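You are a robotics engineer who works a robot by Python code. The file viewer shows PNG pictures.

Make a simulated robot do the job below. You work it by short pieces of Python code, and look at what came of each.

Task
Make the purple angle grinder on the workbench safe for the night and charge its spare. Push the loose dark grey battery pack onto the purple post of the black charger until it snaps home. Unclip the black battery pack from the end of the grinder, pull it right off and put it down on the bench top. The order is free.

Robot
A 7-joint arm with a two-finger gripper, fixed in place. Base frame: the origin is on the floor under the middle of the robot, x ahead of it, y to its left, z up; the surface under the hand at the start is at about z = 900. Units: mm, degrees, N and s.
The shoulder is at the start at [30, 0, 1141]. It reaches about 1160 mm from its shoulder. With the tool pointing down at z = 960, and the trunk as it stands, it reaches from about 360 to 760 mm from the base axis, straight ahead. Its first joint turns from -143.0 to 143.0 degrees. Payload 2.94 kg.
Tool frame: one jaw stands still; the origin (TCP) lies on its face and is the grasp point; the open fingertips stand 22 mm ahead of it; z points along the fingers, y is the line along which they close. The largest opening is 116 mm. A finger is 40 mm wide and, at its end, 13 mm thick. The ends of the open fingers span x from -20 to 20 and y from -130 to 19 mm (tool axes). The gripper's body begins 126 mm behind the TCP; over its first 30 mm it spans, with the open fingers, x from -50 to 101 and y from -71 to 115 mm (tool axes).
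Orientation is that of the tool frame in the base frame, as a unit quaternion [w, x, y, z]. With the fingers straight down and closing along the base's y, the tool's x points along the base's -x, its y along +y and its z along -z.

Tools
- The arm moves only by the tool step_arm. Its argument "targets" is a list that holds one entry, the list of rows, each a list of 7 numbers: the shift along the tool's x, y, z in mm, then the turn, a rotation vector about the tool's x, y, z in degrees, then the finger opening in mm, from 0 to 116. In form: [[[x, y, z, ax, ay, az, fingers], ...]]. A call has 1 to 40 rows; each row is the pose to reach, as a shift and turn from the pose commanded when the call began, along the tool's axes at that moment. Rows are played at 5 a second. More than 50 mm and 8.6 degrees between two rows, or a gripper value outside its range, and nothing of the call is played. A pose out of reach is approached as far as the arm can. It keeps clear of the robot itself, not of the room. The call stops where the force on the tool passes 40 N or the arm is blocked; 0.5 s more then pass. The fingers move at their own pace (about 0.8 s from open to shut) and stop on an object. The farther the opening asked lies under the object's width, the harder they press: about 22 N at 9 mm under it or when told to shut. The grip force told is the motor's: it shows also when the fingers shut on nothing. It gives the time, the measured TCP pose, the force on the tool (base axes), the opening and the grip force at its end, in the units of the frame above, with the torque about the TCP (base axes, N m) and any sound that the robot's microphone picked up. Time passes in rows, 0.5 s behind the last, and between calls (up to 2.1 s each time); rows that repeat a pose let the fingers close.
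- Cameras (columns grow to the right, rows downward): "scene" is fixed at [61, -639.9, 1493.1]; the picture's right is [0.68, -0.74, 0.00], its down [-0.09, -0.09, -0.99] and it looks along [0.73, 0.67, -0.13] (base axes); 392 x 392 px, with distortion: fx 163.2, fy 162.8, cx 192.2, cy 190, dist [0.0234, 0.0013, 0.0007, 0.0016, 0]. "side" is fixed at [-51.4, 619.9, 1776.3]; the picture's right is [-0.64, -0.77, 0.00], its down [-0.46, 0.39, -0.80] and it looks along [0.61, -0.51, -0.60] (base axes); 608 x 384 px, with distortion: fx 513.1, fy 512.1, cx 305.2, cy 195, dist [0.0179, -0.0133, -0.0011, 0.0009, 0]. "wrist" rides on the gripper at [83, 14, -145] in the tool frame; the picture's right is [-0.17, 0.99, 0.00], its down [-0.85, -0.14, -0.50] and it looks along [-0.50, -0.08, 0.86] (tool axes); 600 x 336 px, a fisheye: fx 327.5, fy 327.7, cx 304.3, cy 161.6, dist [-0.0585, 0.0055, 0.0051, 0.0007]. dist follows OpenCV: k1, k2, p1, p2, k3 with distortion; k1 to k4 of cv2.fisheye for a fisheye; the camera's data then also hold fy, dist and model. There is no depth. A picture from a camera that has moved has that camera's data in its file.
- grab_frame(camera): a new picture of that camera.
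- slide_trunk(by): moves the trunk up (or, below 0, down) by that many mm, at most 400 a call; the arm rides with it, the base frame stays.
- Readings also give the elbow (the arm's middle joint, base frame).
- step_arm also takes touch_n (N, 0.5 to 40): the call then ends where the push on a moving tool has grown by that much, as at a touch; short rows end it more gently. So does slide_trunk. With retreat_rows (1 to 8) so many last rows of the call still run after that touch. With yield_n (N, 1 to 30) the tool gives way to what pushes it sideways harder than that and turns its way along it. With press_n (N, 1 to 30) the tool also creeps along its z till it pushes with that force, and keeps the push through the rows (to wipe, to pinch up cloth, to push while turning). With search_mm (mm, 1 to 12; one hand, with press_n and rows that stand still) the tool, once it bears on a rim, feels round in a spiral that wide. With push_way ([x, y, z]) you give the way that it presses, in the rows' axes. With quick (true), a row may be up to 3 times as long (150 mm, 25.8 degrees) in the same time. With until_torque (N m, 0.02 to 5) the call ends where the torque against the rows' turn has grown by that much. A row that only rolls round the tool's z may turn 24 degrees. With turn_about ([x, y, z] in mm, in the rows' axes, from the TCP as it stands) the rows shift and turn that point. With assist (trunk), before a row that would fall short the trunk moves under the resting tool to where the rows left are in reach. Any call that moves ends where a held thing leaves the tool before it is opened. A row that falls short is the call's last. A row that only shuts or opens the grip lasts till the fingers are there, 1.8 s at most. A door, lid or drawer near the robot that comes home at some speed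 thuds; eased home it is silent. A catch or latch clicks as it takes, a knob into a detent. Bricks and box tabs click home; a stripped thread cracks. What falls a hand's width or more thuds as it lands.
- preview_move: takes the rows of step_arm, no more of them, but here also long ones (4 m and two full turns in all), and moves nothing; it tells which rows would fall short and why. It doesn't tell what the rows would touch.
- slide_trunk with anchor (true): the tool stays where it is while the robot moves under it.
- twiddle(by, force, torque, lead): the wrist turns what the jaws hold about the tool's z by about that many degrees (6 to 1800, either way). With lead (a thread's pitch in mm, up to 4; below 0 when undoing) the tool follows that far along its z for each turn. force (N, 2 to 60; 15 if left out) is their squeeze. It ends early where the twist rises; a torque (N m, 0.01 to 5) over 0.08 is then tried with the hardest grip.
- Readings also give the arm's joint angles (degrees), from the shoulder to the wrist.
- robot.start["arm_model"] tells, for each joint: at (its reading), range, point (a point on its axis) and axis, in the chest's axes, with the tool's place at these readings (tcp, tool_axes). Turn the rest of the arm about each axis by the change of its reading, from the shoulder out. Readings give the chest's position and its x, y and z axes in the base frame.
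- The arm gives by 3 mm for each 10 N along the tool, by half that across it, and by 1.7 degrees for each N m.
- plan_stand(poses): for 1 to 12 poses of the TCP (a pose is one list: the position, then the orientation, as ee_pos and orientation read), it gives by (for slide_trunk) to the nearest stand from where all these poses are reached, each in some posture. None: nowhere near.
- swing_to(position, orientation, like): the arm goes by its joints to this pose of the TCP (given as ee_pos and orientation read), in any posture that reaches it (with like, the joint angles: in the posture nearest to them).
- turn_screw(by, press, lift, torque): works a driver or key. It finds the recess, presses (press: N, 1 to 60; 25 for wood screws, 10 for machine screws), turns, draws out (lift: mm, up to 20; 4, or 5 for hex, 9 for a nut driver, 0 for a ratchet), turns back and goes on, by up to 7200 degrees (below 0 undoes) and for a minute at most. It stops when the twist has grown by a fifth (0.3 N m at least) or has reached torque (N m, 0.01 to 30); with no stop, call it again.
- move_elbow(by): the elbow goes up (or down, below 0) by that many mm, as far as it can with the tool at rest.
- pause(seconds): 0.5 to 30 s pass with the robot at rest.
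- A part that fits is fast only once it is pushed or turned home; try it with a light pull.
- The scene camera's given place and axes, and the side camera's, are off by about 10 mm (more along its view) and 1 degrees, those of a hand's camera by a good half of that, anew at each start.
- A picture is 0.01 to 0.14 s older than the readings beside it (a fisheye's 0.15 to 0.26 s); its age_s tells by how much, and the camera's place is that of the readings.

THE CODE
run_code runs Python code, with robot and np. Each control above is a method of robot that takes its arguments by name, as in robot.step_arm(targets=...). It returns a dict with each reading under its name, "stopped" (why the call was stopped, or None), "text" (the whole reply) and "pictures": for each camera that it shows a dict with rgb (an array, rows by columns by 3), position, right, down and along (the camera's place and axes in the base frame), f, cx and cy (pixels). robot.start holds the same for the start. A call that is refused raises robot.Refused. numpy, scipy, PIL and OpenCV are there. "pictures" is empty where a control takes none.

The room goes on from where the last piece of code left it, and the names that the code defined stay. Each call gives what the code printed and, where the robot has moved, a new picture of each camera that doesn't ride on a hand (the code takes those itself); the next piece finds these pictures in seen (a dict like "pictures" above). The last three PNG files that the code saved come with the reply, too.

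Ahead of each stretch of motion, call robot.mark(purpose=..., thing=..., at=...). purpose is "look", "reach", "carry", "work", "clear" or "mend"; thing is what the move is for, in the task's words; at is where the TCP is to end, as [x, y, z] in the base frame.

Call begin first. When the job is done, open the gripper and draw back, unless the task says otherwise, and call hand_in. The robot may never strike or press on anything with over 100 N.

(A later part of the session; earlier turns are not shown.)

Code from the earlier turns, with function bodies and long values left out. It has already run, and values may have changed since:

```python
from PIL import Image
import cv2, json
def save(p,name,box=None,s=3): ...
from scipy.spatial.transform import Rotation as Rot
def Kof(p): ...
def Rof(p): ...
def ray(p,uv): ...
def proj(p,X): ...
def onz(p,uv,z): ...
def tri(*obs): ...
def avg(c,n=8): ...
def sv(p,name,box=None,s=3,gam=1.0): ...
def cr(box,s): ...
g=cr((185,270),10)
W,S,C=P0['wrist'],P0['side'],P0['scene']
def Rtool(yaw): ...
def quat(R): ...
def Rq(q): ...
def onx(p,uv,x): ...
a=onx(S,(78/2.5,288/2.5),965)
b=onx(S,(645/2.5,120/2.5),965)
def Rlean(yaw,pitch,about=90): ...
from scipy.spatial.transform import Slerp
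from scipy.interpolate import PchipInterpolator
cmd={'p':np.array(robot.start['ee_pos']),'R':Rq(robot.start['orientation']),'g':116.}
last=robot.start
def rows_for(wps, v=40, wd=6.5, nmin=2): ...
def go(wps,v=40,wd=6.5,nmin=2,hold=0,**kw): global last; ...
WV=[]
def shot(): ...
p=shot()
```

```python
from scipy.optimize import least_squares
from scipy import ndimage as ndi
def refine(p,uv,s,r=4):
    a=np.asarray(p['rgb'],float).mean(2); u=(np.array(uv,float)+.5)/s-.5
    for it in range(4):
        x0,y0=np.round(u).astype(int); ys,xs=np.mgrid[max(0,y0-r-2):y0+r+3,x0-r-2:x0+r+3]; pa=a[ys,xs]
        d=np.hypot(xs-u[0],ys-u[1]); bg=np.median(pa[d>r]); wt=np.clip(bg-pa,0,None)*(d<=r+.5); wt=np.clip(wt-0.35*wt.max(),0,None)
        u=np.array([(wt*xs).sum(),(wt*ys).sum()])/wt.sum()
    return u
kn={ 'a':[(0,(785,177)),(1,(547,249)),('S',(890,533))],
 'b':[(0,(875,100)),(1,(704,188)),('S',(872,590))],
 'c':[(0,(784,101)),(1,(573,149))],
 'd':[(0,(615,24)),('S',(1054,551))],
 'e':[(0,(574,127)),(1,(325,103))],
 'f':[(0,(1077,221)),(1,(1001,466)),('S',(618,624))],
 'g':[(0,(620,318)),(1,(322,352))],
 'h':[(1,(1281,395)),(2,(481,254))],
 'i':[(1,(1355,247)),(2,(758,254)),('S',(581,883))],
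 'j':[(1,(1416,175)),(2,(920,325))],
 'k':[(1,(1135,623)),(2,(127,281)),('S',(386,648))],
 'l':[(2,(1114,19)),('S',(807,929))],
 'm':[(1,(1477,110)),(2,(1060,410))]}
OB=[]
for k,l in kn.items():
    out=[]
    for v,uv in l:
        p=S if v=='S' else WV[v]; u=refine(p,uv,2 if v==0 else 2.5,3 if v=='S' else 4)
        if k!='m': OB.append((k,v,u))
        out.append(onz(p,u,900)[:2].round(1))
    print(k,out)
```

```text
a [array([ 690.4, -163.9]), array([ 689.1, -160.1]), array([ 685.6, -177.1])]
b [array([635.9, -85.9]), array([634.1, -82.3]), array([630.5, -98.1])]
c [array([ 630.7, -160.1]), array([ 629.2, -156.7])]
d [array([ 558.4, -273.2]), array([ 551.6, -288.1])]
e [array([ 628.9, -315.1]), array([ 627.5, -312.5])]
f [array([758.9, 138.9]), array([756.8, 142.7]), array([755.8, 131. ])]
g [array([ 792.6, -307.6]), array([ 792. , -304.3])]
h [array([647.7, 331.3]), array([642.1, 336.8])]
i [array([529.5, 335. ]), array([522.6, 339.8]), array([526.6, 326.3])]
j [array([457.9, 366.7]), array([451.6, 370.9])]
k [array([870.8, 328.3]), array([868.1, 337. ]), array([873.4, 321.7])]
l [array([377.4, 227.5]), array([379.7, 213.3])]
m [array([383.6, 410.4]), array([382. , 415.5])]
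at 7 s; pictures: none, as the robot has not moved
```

```python
def corr(p,x):
    q=dict(p); R=Rof(p); dR=Rot.from_rotvec(np.radians(x[3:6])).as_matrix(); R2=dR@R
    q['position']=np.array(p['position'])+R.T@x[:3]; q['right'],q['down'],q['along']=R2; return q
def BA():
    global xw,xs,zb,KN
    names=sorted({o[0] for o in OB}); x0=np.zeros(13+2*len(names)); x0[12]=900
    for i,n in enumerate(names):
        o=[o for o in OB if o[0]==n][0]; x0[13+2*i:15+2*i]=onz(WV[o[1]],o[2],900)[:2]
    def res(x):
        cs={i:corr(p,x[:6]) for i,p in enumerate(WV)}; cs['S']=corr(S,x[6:12]); r=[]
        for n,v,u in OB:
            i=names.index(n); r+=list((proj(cs[v],[x[13+2*i],x[14+2*i],x[12]])[0]-u)/0.4)
        r+=list(x[:3]/4)+list(x[3:6]/.5)+list(x[6:9]/10)+list(x[9:12]/1)+[(x[12]-900)/5]
        return np.array(r)
    so=least_squares(res,x0,loss='soft_l1'); x=so.x; xw,xs,zb=x[:6],x[6:12],x[12]
    KN={n:np.array([x[13+2*i],x[14+2*i],zb]) for i,n in enumerate(names)}
    print(xw,xs,zb,'rms px',0.4*np.sqrt(np.mean(so.fun[:-13]**2)),'sd',np.sqrt(np.diag(np.linalg.inv(so.jac.T@so.jac)))[:13])
BA()
from scipy.spatial import ConvexHull
sph=np.random.RandomState(0).randn(150,3); sph/=np.linalg.norm(sph,axis=1)[:,None]
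sg=np.array([[a,b,c] for a in(-1,1) for b in(-1,1) for c in(-1,1)])
def boxpts(b):
    # b: cx,cy,z0,yaw,lx,ly,h,r [,rx,ry]
    R=Rot.from_euler('z',b[3],degrees=True).as_matrix()
    if len(b)>8: R=Rot.from_rotvec(np.radians([b[8],b[9],0])).as_matrix()@R
    hs=np.array(b[4:7])/2-b[7]; cs=sg*hs
    mids=[(cs[i]*t+cs[j]*(1-t)) for i in range(8) for j in range(i) if (sg[i]!=sg[j]).sum()==1 for t in (.5,)]
    pts=(np.vstack([cs,mids])[:,None]+b[7]*sph[None]).reshape(-1,3)
    return pts@R.T+[b[0],b[1],b[2]+b[6]/2]
def outline(p,b):
    uv=proj(p,boxpts(b)); return uv[ConvexHull(uv).vertices]
def draw(p,bs,name,box,s,gam=0.6,pts=None):
    a=(np.clip(np.asarray(p['rgb'],float)/255,0,1)**gam*255).astype(np.uint8)
    im=np.array(Image.fromarray(a).crop(box).resize((int((box[2]-box[0])*s),int((box[3]-box[1])*s)),Image.BICUBIC))
    for b in bs:
        o=(outline(p,b)-box[:2]+.5)*s-.5; cv2.polylines(im,[o.round().astype(np.int32)],True,(0,255,0),1)
    if pts is not None:
        for u in pts: cv2.circle(im,tuple(int(k) for k in ((np.array(u)-box[:2]+.5)*s-.5).round()),2,(255,0,0),-1)
    Image.fromarray(im).save(name)
W2=corr(WV[2],xw);W1=corr(WV[1],xw);W0=corr(WV[0],xw);Sc=corr(S,xs)
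f25=cr((0,0),2.5)
for a,b in [((742,424),(340,505)),((708,262),(540,345)),((484,302),(305,175)),((535,452),(103,340))]:
    print(tri((W2,f25(*a)),(Sc,g(*b))))
```

```text
[-4.69 -5.07 -5.2   0.48 -0.26  0.02] [ 2.79  6.51 -4.46 -0.07  0.59  0.05] 898.4812528657739 rms px 0.07377862031990626 sd [1.58 2.7  3.77 0.2  0.12 0.15 4.72 6.06 4.46 0.24 0.22 0.16 4.27]
(array([ 529.9,  353. , 1007.6]), [0.1, 0.1])
(array([ 540.1,  301.2, 1005. ]), [0.6, 0.6])
(array([ 608.5,  312.9, 1004.3]), [0.1, 0.1])
(array([ 597.7,  366.1, 1004.5]), [0.9, 0.9])
at 7 s; pictures: none, as the robot has not moved
```

```python
def sdist(poly,pts):
    a=poly;b=np.roll(poly,-1,0);t=b-a;L=np.linalg.norm(t,axis=1);k=L>1e-6;n=np.column_stack([t[k,1],-t[k,0]])/L[k,None]
    return np.max(np.einsum('ijk,jk->ij',pts[:,None]-a[k][None],n),axis=1)
def iswood(c): return c[0]>c[2]+12 and c[0]>75
def edges(p,b,rng=3,ok=None):
    o=outline(p,b); o=np.vstack([o,o[:1]]); L=np.r_[0,np.cumsum(np.linalg.norm(np.diff(o,axis=0),axis=1))]
    a=np.asarray(p['rgb'],float); out=[]; F=lambda t:np.array([np.interp(t%L[-1],L,o[:,0]),np.interp(t%L[-1],L,o[:,1])])
    for t in np.arange(0,L[-1],2.5):
        u=F(t); d=F(t+.5)-F(t-.5); n=np.array([d[1],-d[0]])/np.linalg.norm(d); ss=np.arange(-rng,rng+.01,.1); q=u+ss[:,None]*n
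        if q.min()<1 or q[:,0].max()>a.shape[1]-2 or q[:,1].max()>a.shape[0]-2: continue
        col=np.stack([ndi.map_coordinates(a[...,k],[q[:,1],q[:,0]],order=1) for k in range(3)],1)
        if not (ok(col[0],col[-1]) if ok else (iswood(col[-1]) and col[0].max()<85 and abs(col[0][2]-col[0][1])<10 and col[0][2]-col[0][0]<14)): continue
        e=col[-1]-col[0]; v=(col-col[0])@e/(e@e); i=np.argmax(v>.5); out.append(q[i])
    return np.array(out).reshape(-1,2)
def fitbox(b,views,free,ok=None,prior=None,rng=(4,3,2.5)):
    b=np.array(b,float); b0=b.copy()
    for rg in rng:
        E=[edges(p,b,rg,ok) for p in views]
        def res(x):
            bb=b.copy();bb[free]=x
            return np.concatenate([sdist(outline(p,bb),e) for p,e in zip(views,E) if len(e)]+[(x-b0[free])*0.03])
        so=least_squares(res,b[free],loss='soft_l1',f_scale=.3,diff_step=None,x_scale=1.0); b[free]=so.x
    print(b,'n',[len(e) for e in E],'med',np.median(np.abs(so.fun)).round(2)); return b,E
bk,E=fitbox([569,333,zb,10.5,70,53,106,5],[W2,W1,Sc],[0,1,3,4,5,6,7])
draw(W2,[bk],'w.png',(170,40,340,200),6,pts=E[0])
sp,E=fitbox([826,52,zb,-8,68,51,102,5],[W0,Sc],[0,1,3,4,5,6,7])
draw(W0,[sp],'c.png',(380,110,560,230),6,pts=E[0])
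ba,E=fitbox([824,-98,zb,0,116,138,32,5],[W0,W1,Sc],[0,1,3,4,5,6,7])
ispur=lambda c:c[2]>c[1]+22 and c[0]>c[1]+5
po,E=fitbox([822,-135,zb+28,0,82,54,62,8],[W0,W1,Sc],[0,1,2,3,4,5,6,7],ok=lambda i,o:ispur(i) and not ispur(o))
draw(Sc,[bk,sp,ba,po],'s.png',(185,150,345,360),5)
```

```text
[569.29 333.25 898.48  10.43  73.57  58.61 111.07   9.4 ] n [80, 50, 40] med 0.18
[826.19  53.61 898.48  -9.51  72.34  56.01 106.29   6.34] n [74, 46] med 0.09
[826.73 -98.11 898.48   0.21 117.76 143.25  38.04   7.71] n [89, 93, 46] med 0.09
[ 827.16 -135.63  936.7     0.39   89.93   58.73   56.18   10.41] n [55, 80, 42] med 0.15
at 7 s; pictures: w.png, c.png, s.png
```

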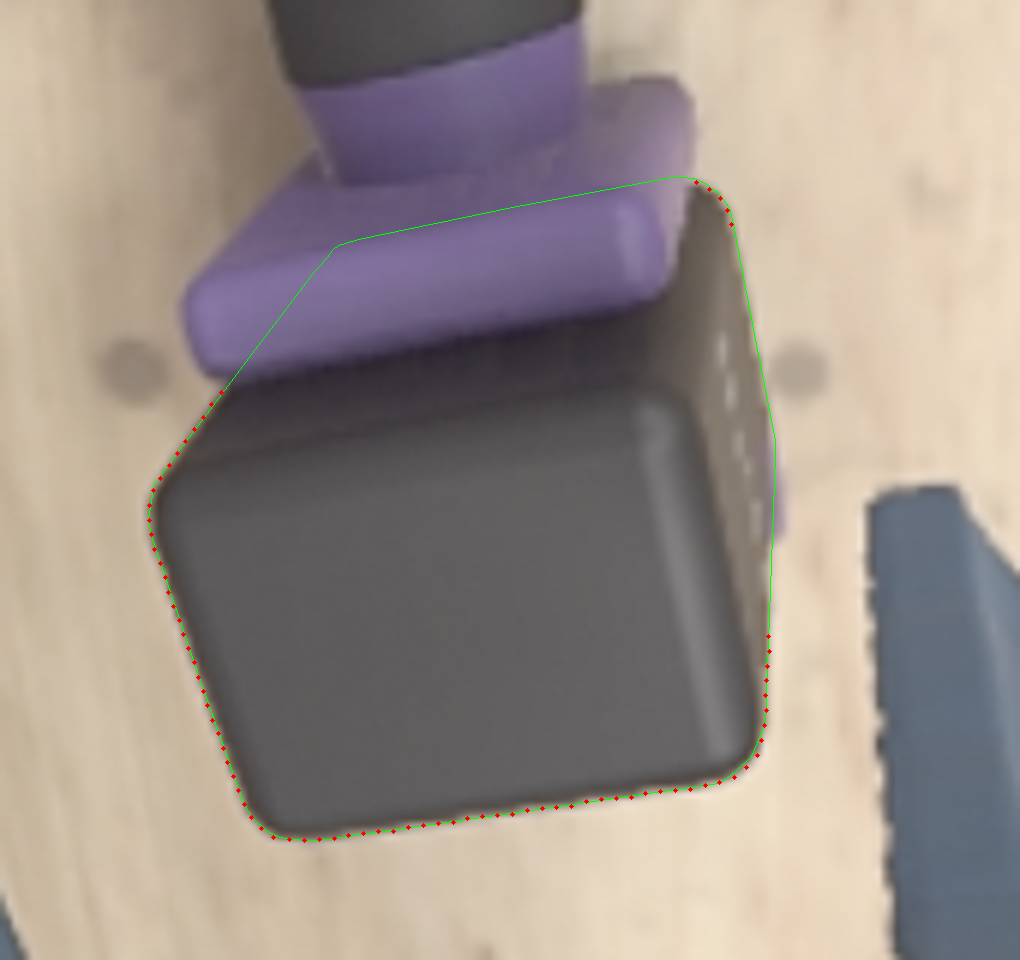

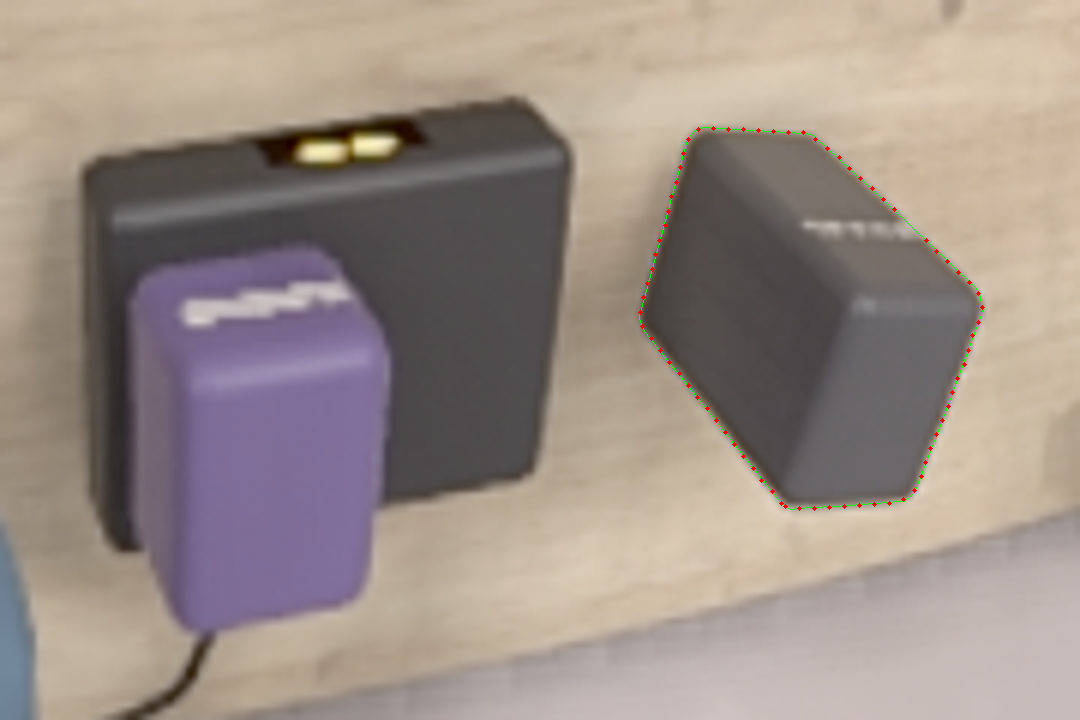

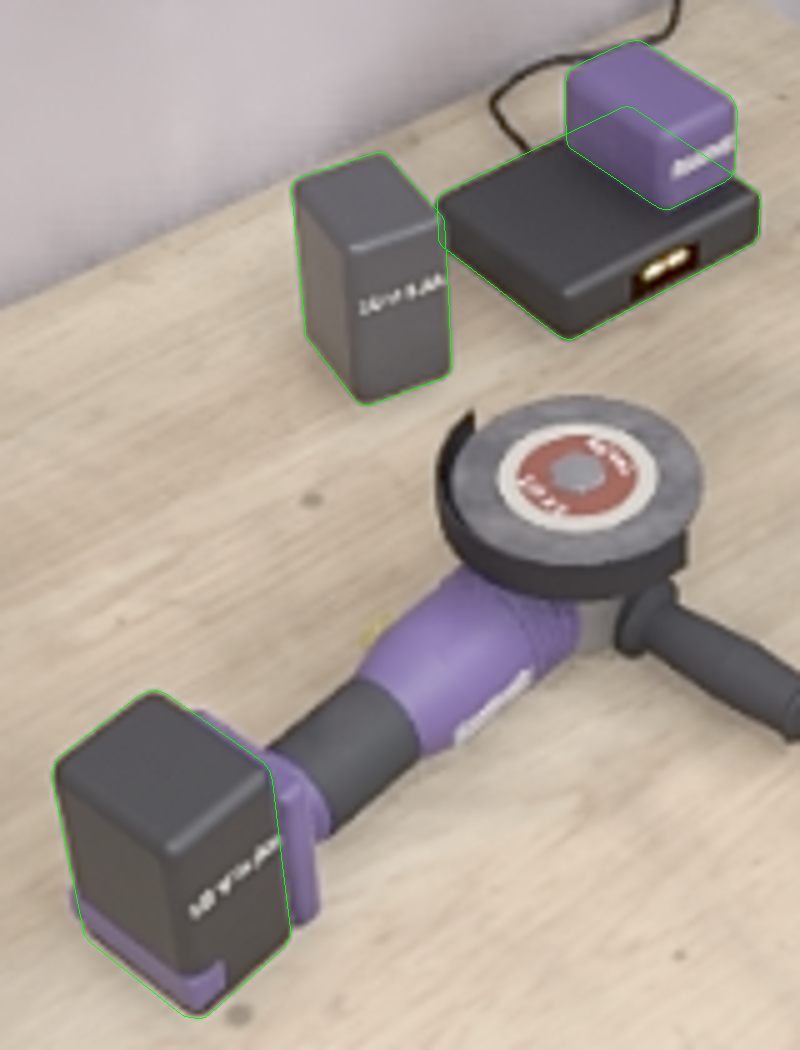

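```python
def toolpt(p,uv,x):
    o,d=ray(p,uv); o=p['R'].T@(o-p['ee']); d=p['R'].T@d; return o+d*(x-o[0])/d[0]
for uv in [(787,312),(823,303),(797,470),(808,600),(828,830)]: print('fixed',[toolpt(W2,f25(*uv),x) for x in (20,12)])
for uv in [(388,410),(378,492),(365,500),(372,398),(385,700),(382,830)]: print('mov95',[toolpt(W2,f25(*uv),x) for x in (20,12)])
for uv in [(437,500),(432,598),(410,625),(420,830)]: print('mov95 far',[toolpt(W2,f25(*uv),x) for x in (-20,-12)])
sv(W2,'w.png',(80,140,200,336),6,0.6)
sv(C,'c.png',(195,175,265,255),12,0.7)
```

```text
fixed [array([20.  ,  5.89,  7.14]), array([12.  ,  5.24, 24.93])]
fixed [array([20.  , 13.6 ,  9.05]), array([12.  , 13.83, 27.07])]
fixed [array([ 20.  ,   5.69, -49.5 ]), array([ 12.  ,   5.02, -38.18])]
fixed [array([ 20.  ,   6.01, -77.08]), array([ 12.  ,   5.38, -68.92])]
fixed [array([  20.  ,    6.59, -109.71]), array([  12.  ,    6.03, -105.28])]
mov95 [array([ 20.  , -81.62,  -8.81]), array([ 12.  , -92.28,   7.16])]
mov95 [array([ 20.  , -69.92, -40.71]), array([ 12.  , -79.25, -28.38])]
mov95 [array([ 20.  , -71.98, -42.82]), array([ 12.  , -81.55, -30.74])]
mov95 [array([ 20.  , -89.54,  -1.39]), array([  12.  , -101.12,   15.43])]
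mov95 [array([ 20.  , -48.69, -89.81]), array([ 12.  , -55.58, -83.11])]
mov95 [array([  20.  ,  -42.5 , -109.82]), array([  12.  ,  -48.69, -105.4 ])]
mov95 far [array([-20.  , -93.56,  13.53]), array([-12.  , -85.91,   1.75])]
mov95 far [array([-20.  , -81.45, -25.5 ]), array([-12.  , -74.67, -34.45])]
mov95 far [array([-20.  , -84.46, -34.13]), array([-12.  , -77.47, -42.45])]
mov95 far [array([-20.  , -65.45, -86.9 ]), array([-12.  , -59.84, -91.38])]
at 7 s; pictures: w.png, c.png
```

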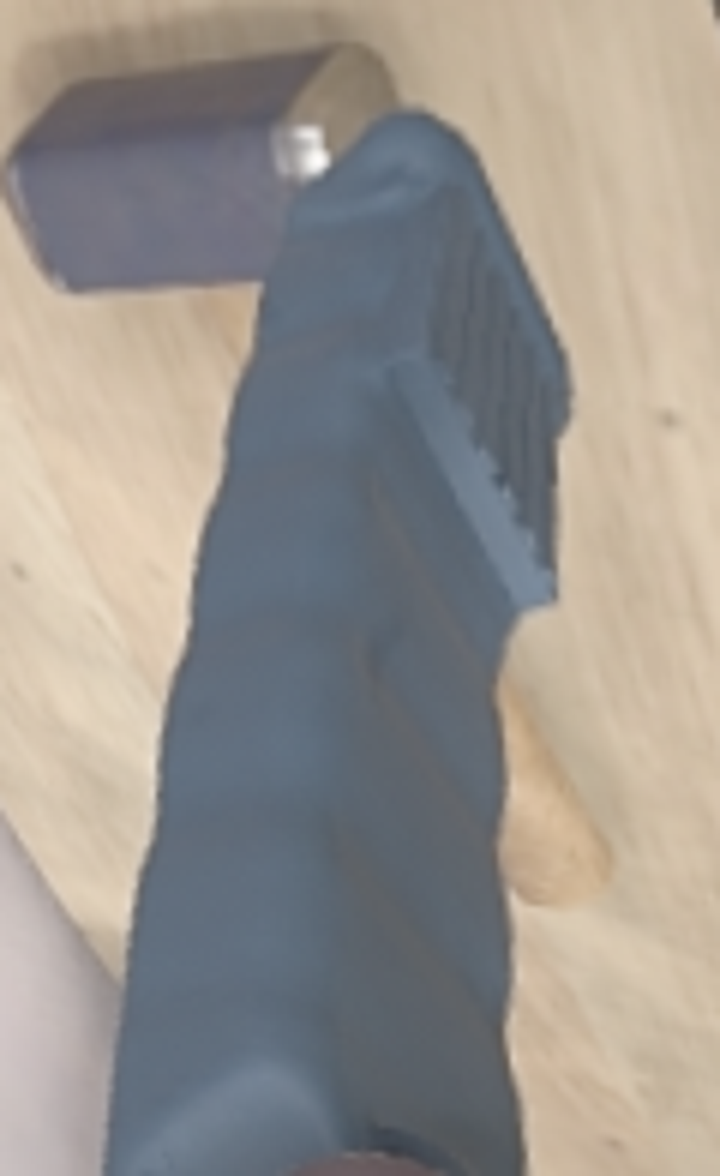

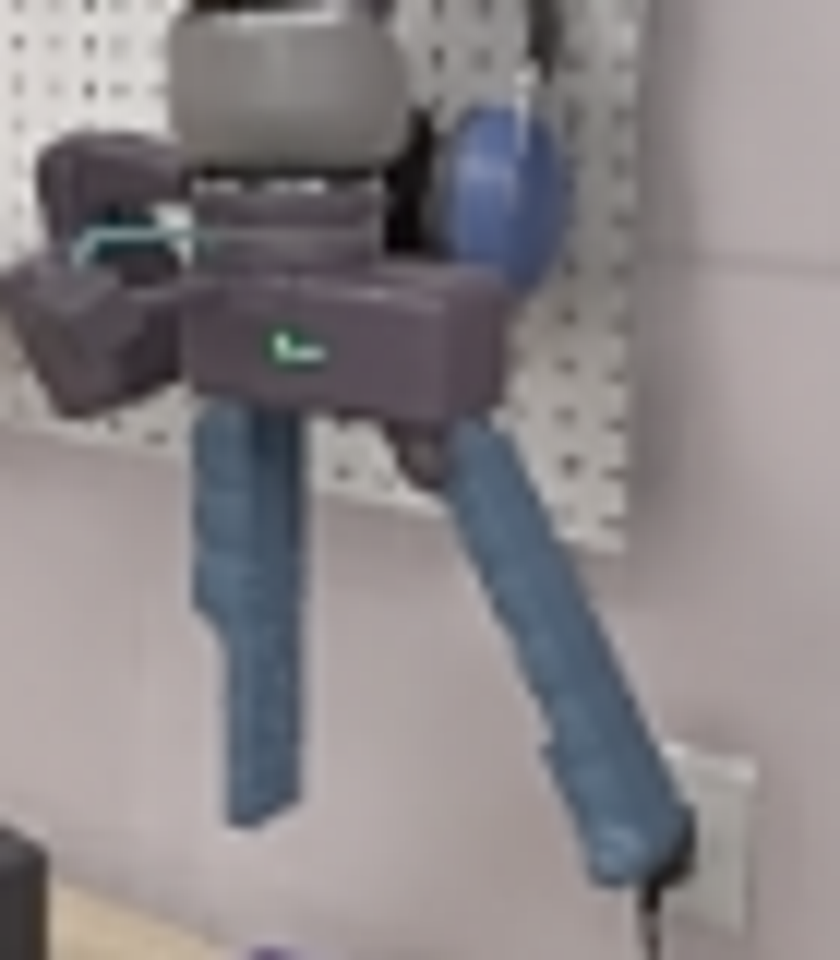

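```python
a=np.radians(10.4); ug=np.array([np.cos(a),np.sin(a),0]); vg=np.array([-np.sin(a),np.cos(a),0]); Z=np.array([0,0,1.])
cg=np.array([569.3,333.3,965]); Rg=Rtool(280.4)
pg=cg-31.5*ug
robot.mark(purpose='reach',thing='black battery pack',at=list(pg))
r=go([(cg-36*ug+70*Z,Rg,95),(cg-36*ug+30*Z,Rg,95),(cg-35*ug,Rg,95)],v=18)
p=shot(); pc=corr(p,xw); draw(pc,[bk],'w.png',(100,0,450,336),3)
```

```text
time: 9.2
ee_pos: [533.6, 327.5, 962.8]
orientation: [0.001, 0.769, -0.639, 0.003]
ft_force: [1.1, -0.2, 0.4]
moment: [-0.01, 0.0, -0.02]
finger_gap: 94.7
finger_force: 0.1
joint angles: [-31.7, 19.8, -1.3, 17.5, 1.2, 16.9, -67.5]
elbow: [398.4, 240.9, 1433.1]
joints allow a turn about the tool's z of: [240.0, -100.0]
trunk travel left (down, up): [-320.0, 170.0]
chest position: [1.8, 2.6, 1224.7]
chest axes: [[1.0, 0.0, -0.0019], [0.0, 1.0, -0.0014], [0.0019, 0.0014, 1.0]]
stopped: None | rot err [-0.31 -0.19  0.15]
at 9 s; pictures: scene, side, w.png
```

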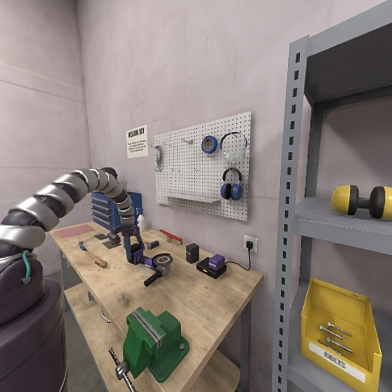

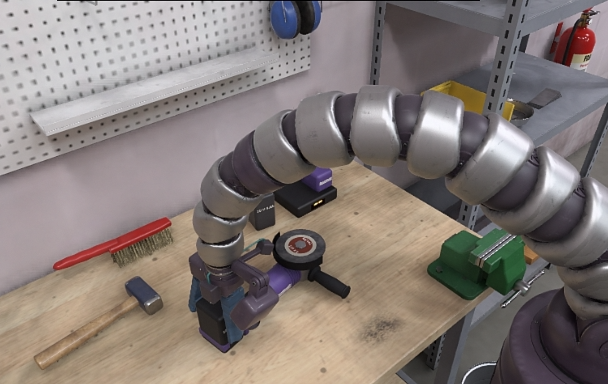

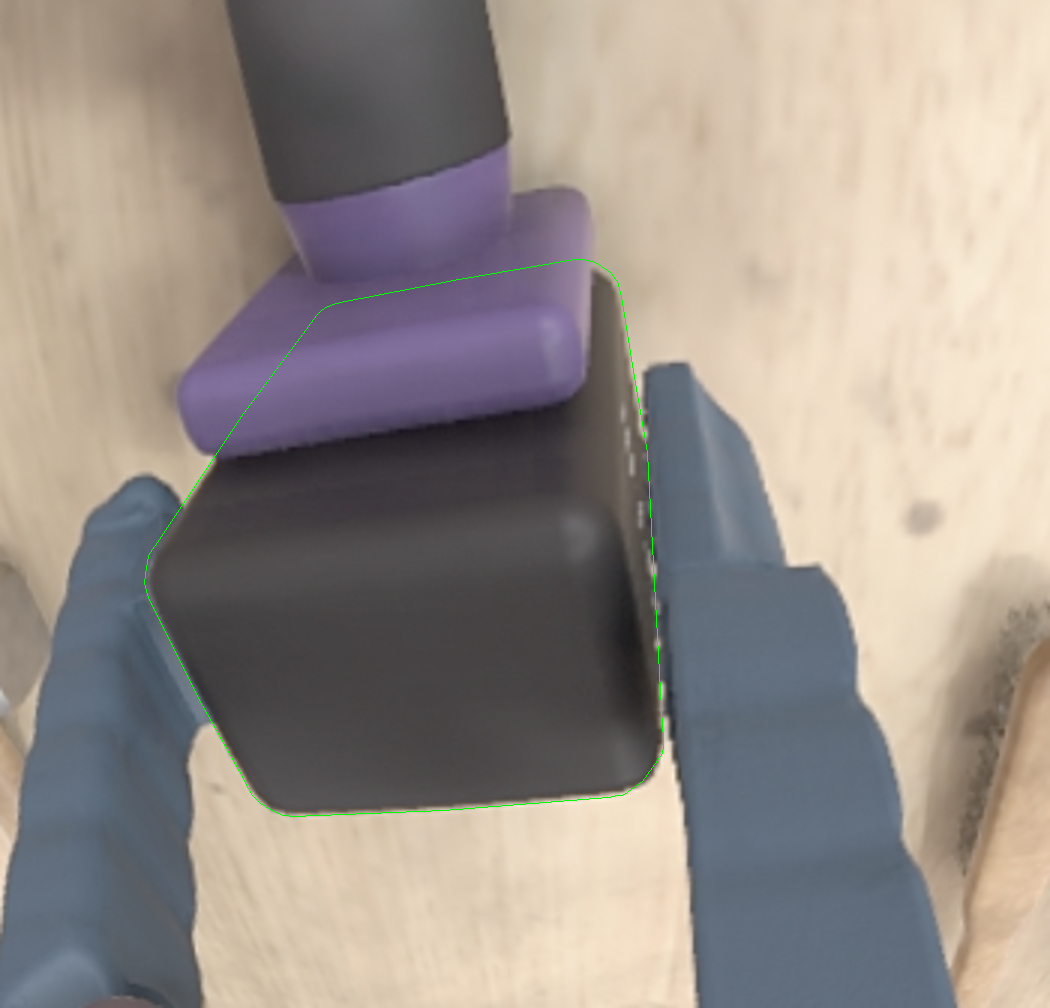

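```python
r=go([(cg-31*ug,Rg,80)],nmin=2)
r=go([(cg-31*ug,Rg,50)],nmin=2,hold=3)
p=shot(); pc=corr(p,xw); draw(pc,[bk],'w.png',(100,0,450,336),3)
```

```text
time: 9.9
ee_pos: [536.8, 327.3, 963.9]
orientation: [0.003, 0.769, -0.639, 0.002]
ft_force: [-3.1, -1.0, 0.1]
moment: [0.01, 0.15, -0.12]
finger_gap: 80.8
finger_force: 2.2
joint angles: [-31.6, 20.0, -1.2, 17.1, 1.2, 17.2, -67.6]
elbow: [396.9, 242.5, 1430.7]
joints allow a turn about the tool's z of: [240.0, -100.0]
trunk travel left (down, up): [-320.0, 170.0]
chest position: [1.4, 2.5, 1224.7]
chest axes: [[1.0, 0.0001, -0.0016], [-0.0001, 1.0, -0.0013], [0.0016, 0.0013, 1.0]]
stopped: None | rot err [-0.41  0.04  0.15]
time: 11.3
ee_pos: [537.3, 327.8, 963.1]
orientation: [0.002, 0.768, -0.641, 0.002]
ft_force: [-1.5, 1.9, -0.5]
mean force: [-2.48, 0.68, 0.23]
moment: [-0.34, 0.08, -0.19]
finger_gap: 80.1
finger_force: 20.1
joint angles: [-31.6, 19.9, -1.2, 17.1, 1.2, 17.2, -67.4]
elbow: [396.9, 242.5, 1430.7]
joints allow a turn about the tool's z of: [240.0, -100.0]
trunk travel left (down, up): [-320.0, 170.0]
chest position: [2.6, 2.9, 1225.0]
chest axes: [[1.0, 0.0001, -0.0018], [-0.0001, 1.0, -0.0017], [0.0018, 0.0017, 1.0]]
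stopped: None | rot err [-0.32 -0.03 -0.1 ]
at 11 s; pictures: scene, side, w.png
```

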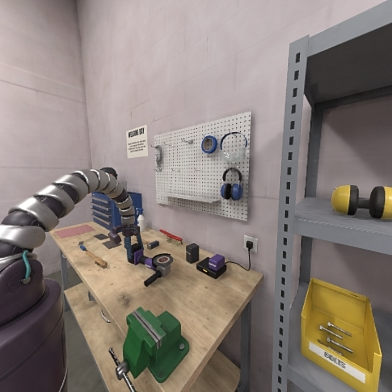

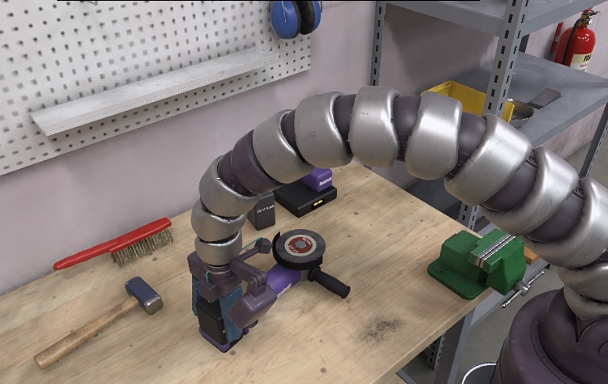

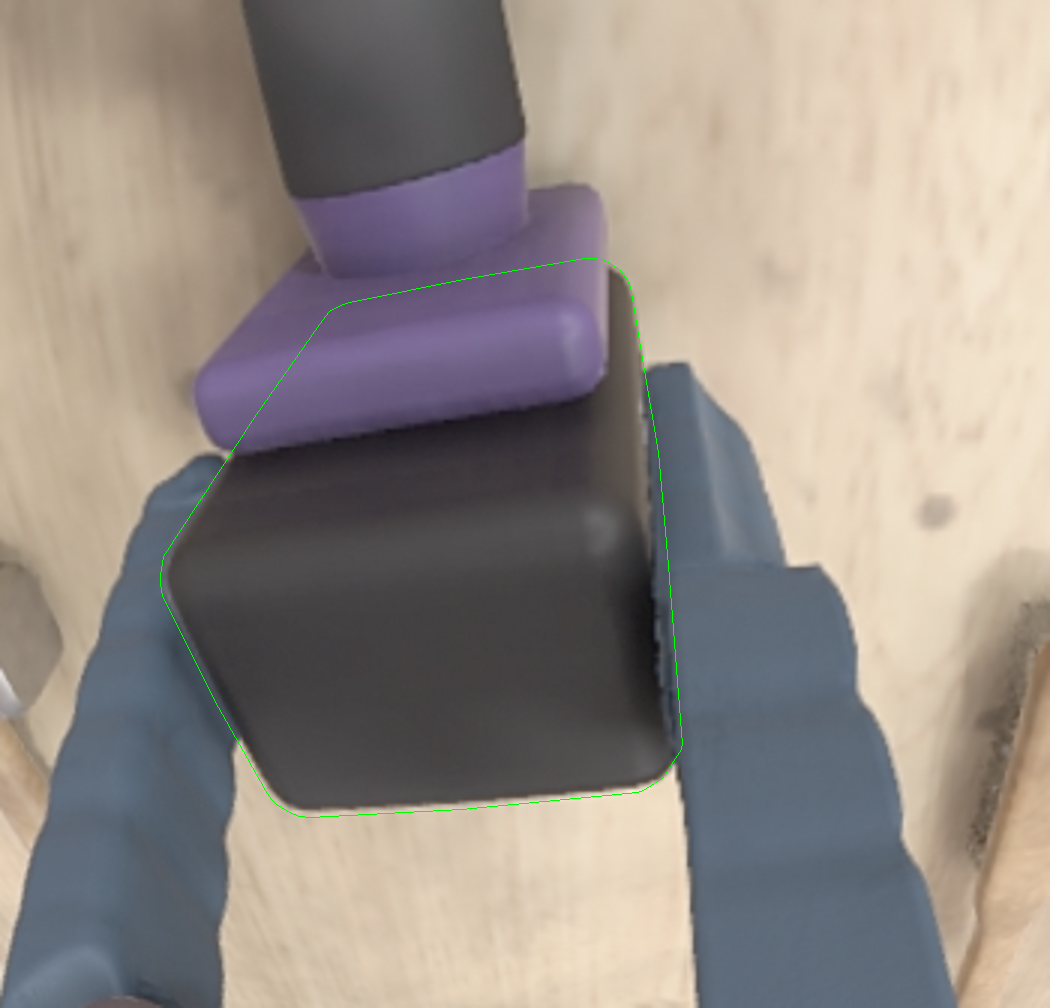

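```python
pg=cmd['p'].copy()
robot.mark(purpose='work',thing='black battery pack',at=list(pg+10*vg))
r=go([(pg+10*vg,Rg,50)],v=2.5,hold=2)
p=shot(); pc=corr(p,xw); draw(pc,[bk],'w.png',(100,0,450,336),3)
```

```text
time: 13.1
ee_pos: [537.3, 337.6, 964.9]
orientation: [0.002, 0.766, -0.643, 0.001]
ft_force: [-1.6, -4.2, -1.0]
mean force: [0.11, -3.86, 0.07]
moment: [0.0, -0.02, -0.26]
finger_gap: 80.1
finger_force: 20.3
joint angles: [-32.1, 20.2, -1.4, 16.7, 1.6, 17.5, -66.4]
elbow: [400.0, 246.3, 1431.2]
joints allow a turn about the tool's z of: [240.0, -100.0]
trunk travel left (down, up): [-320.0, 170.0]
chest position: [2.7, 0.9, 1226.2]
chest axes: [[1.0, 0.0001, -0.002], [-0.0001, 1.0, -0.0011], [0.002, 0.0011, 1.0]]
stopped: None | rot err [-0.25  0.06 -0.42]
at 13 s; pictures: scene, side, w.png
```

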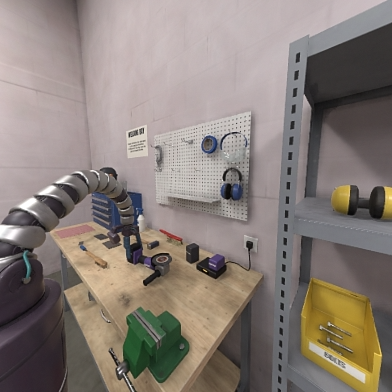

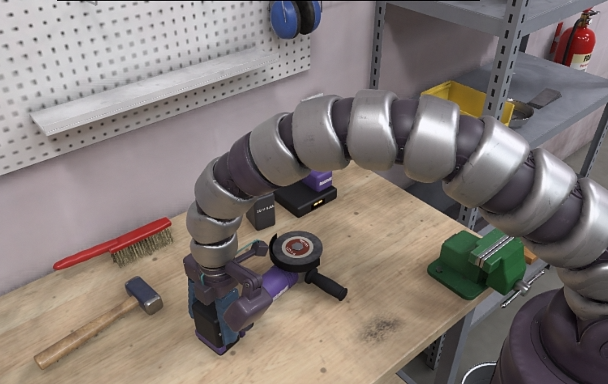

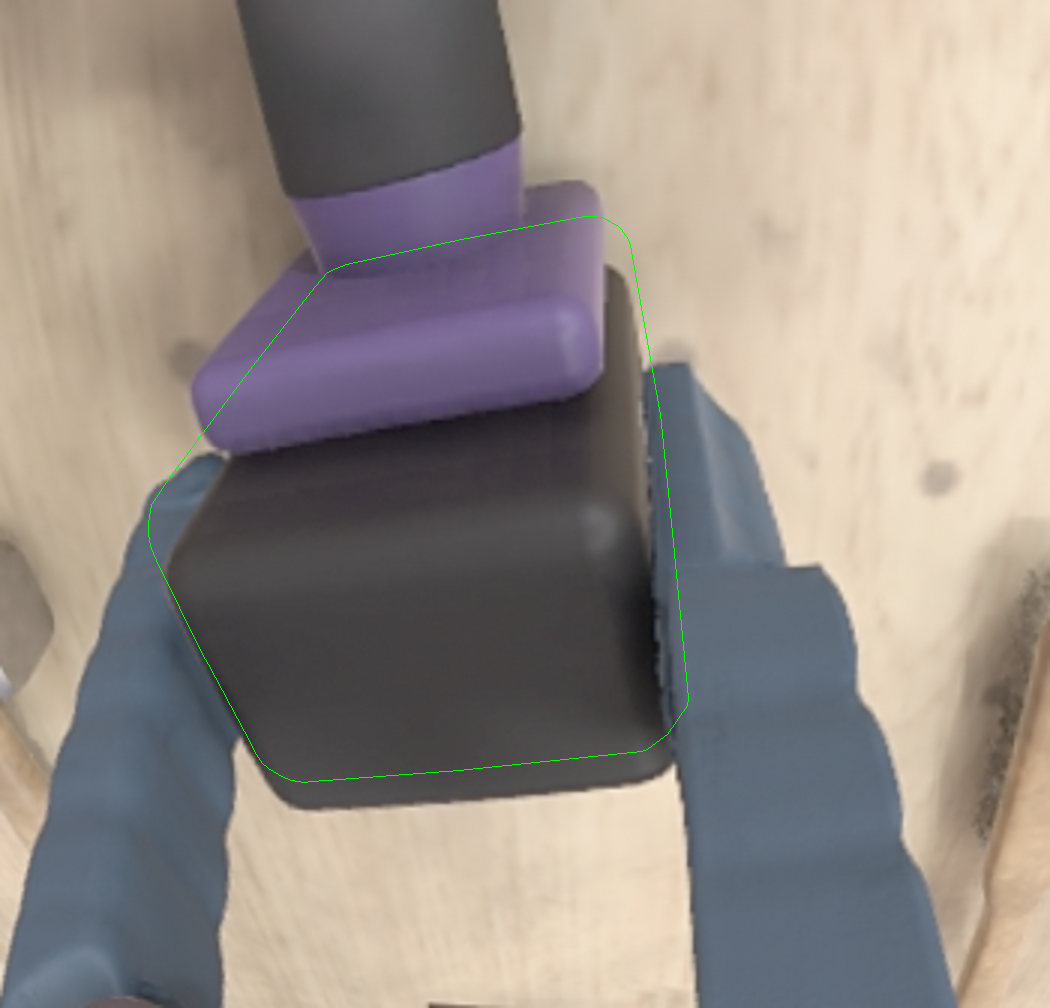

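```python
p1=cmd['p'].copy()
robot.mark(purpose='work',thing='black battery pack',at=list(p1+12*Z))
r=go([(p1+12*Z,Rg,50)],v=3,hold=2)
p=shot(); pc=corr(p,xw); draw(pc,[],'w.png',(100,0,450,336),3)
sd=avg('side'); sv(sd,'s.png',(170,200,370,370),5,0.7)
```

```text
time: 14.8
ee_pos: [535.1, 337.3, 972.1]
orientation: [-0.003, 0.767, -0.641, -0.009]
ft_force: [1.3, -2.9, -15.0]
mean force: [0.62, -2.11, -15.17]
moment: [0.74, 0.33, -0.1]
finger_gap: 80.1
finger_force: 19.7
joint angles: [-32.3, 19.8, -0.7, 17.0, 2.2, 17.6, -68.1]
elbow: [397.8, 241.6, 1436.9]
joints allow a turn about the tool's z of: [240.0, -100.0]
trunk travel left (down, up): [-320.0, 170.0]
chest position: [3.3, 2.0, 1225.9]
chest axes: [[1.0, 0.0, -0.0027], [0.0, 1.0, -0.0016], [0.0027, 0.0016, 1.0]]
stopped: None | rot err [ 0.92  0.57 -0.17]
at 15 s; pictures: scene, side, w.png, s.png
```

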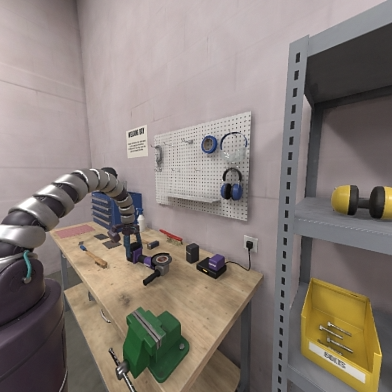

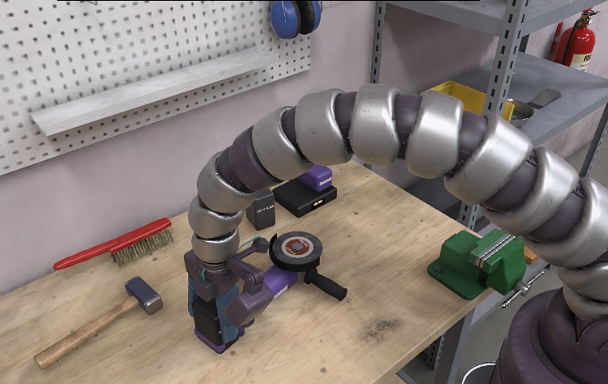

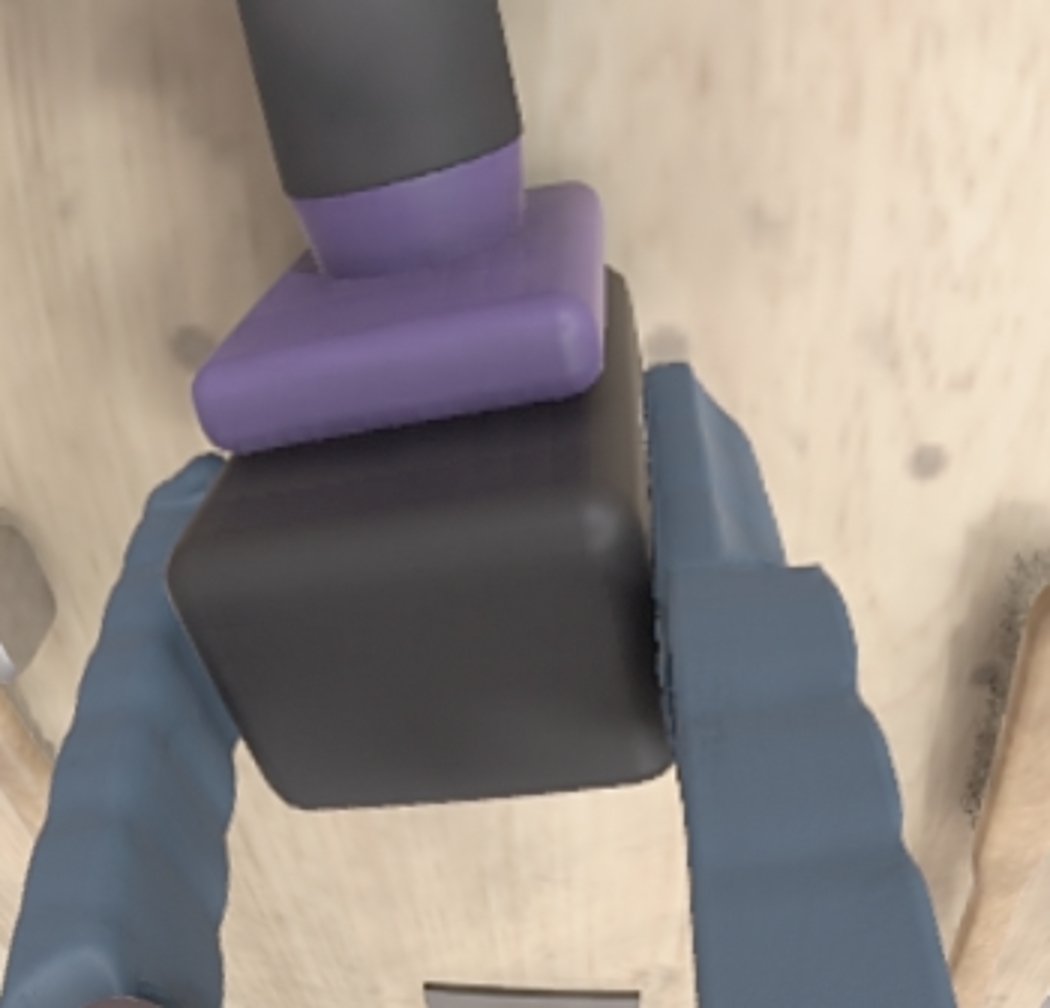

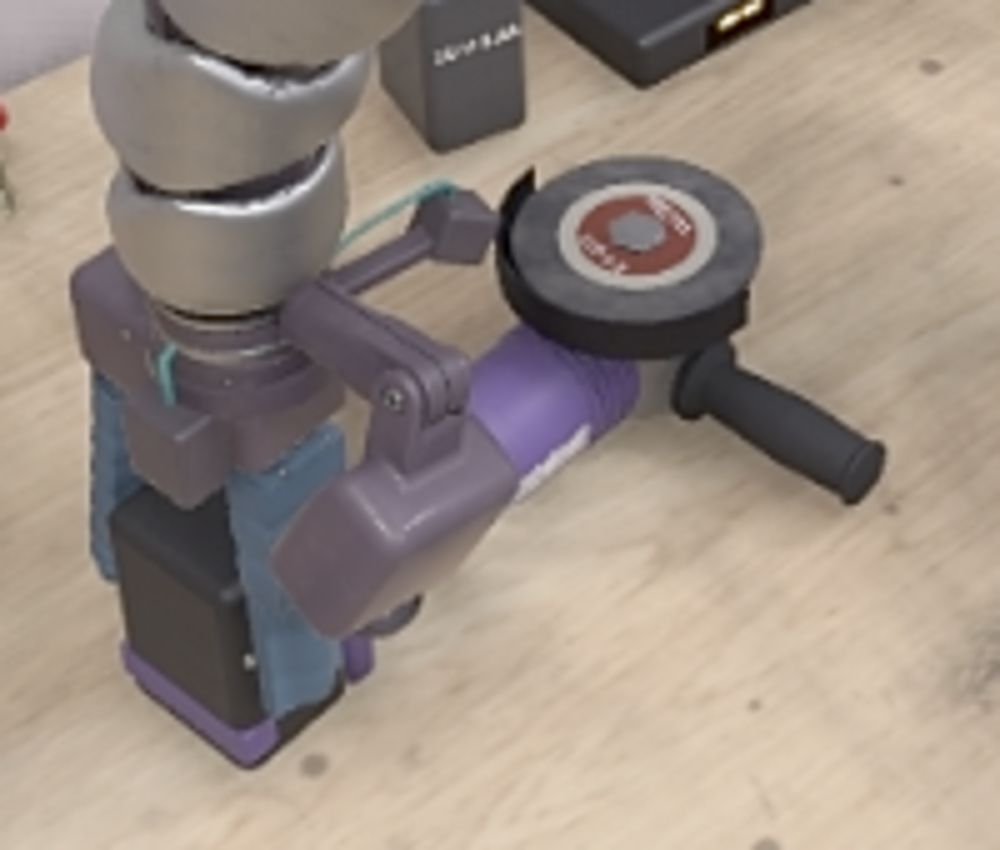

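```python
def rotu(d): return Rot.from_rotvec(np.radians(d)*ug).as_matrix()
robot.mark(purpose='work',thing='black battery pack',at=list(p1+16*Z+2*vg))
r=go([(p1+16*Z+2*vg,rotu(-2.5)@Rg,50)],v=3,wd=1,hold=2)
p=shot(); pc=corr(p,xw); draw(pc,[],'w.png',(100,0,450,336),3)
sd=avg('side'); sv(sd,'s.png',(170,200,370,370),5,0.7)
```

```text
time: 16.1
ee_pos: [536.0, 339.5, 973.8]
orientation: [0.009, 0.768, -0.641, 0.008]
ft_force: [-0.7, -2.6, -15.6]
mean force: [-0.04, -1.83, -15.63]
moment: [0.66, 0.38, -0.25]
finger_gap: 80.1
finger_force: 20.0
joint angles: [-32.0, 20.0, -2.1, 16.4, 1.2, 18.4, -65.2]
elbow: [393.2, 252.5, 1439.8]
joints allow a turn about the tool's z of: [230.0, -100.0]
trunk travel left (down, up): [-320.0, 170.0]
chest position: [3.2, 2.1, 1225.9]
chest axes: [[1.0, 0.0, -0.0027], [0.0, 1.0, -0.0017], [0.0027, 0.0017, 1.0]]
stopped: None | rot err [ 1.08  0.4  -0.1 ]
at 16 s; pictures: scene, side, w.png, s.png
```

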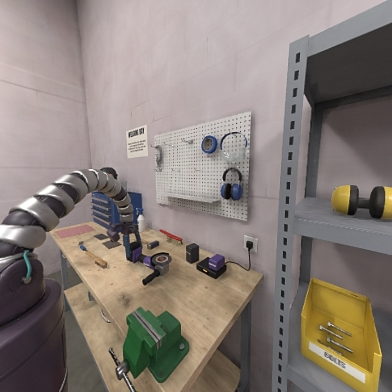

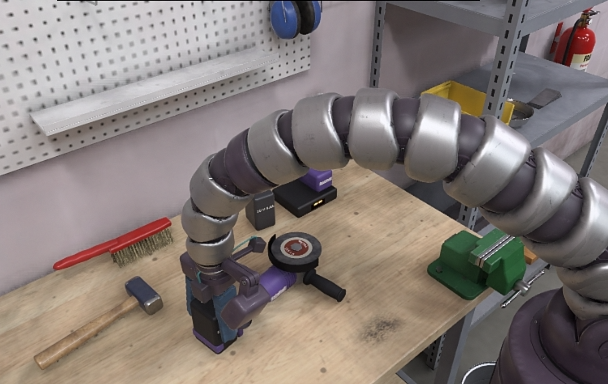

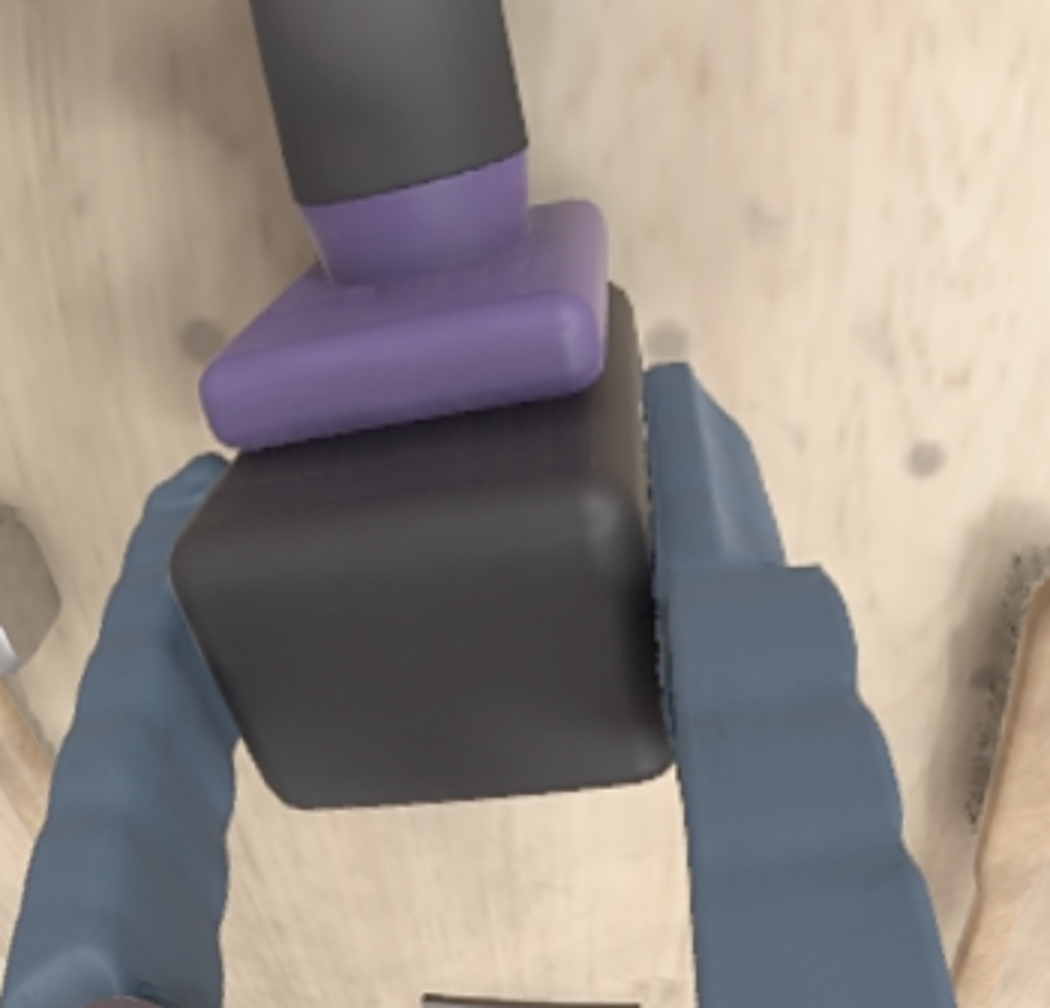

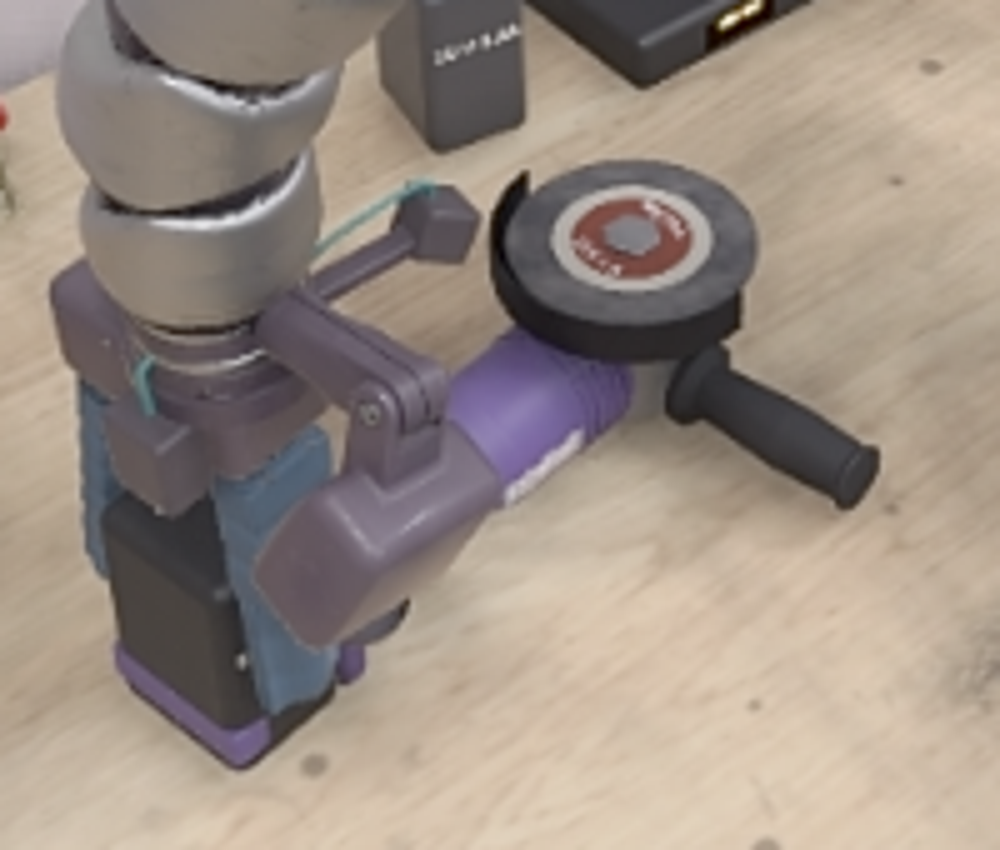

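```python
print(len(WV))
def gray(i):
    a=np.asarray(WV[i]['rgb'],float); return a/a[210:250,210:290].mean()*30
ims=[]
for i in (3,4,5,6,7):
    a=(np.clip(gray(i)/160,0,1)**0.6*255).astype(np.uint8)[110:170,155:325]
    ims.append(np.array(Image.fromarray(a).resize((170*6,60*4),Image.BICUBIC)))
Image.fromarray(np.vstack(ims)).save('w.png')
ims=[]
for i,j in ((4,5),(5,6)):
    d=np.clip(128+(gray(j)-gray(i))*5,0,255).astype(np.uint8)[20:290,140:340]
    ims.append(np.array(Image.fromarray(d).resize((200*4,270*4),Image.BICUBIC)))
Image.fromarray(np.hstack(ims)).save('c.png')
pl,E=fitbox([576,297,905,10.4,74,16,75,5],[W2,W1,Sc,corr(WV[3],xw)],[0,1,2,3,4,5,6,7],ok=lambda i,o:ispur(i) and not ispur(o),rng=(6,4,3))
draw(corr(WV[3],xw),[pl],'s.png',(100,0,450,336),3)
```

```text
8
[574.19 295.47 908.45  11.03  66.74  13.55  74.1   -0.  ] n [48, 36, 25, 77] med 0.45
at 16 s; pictures: w.png, c.png, s.png
```

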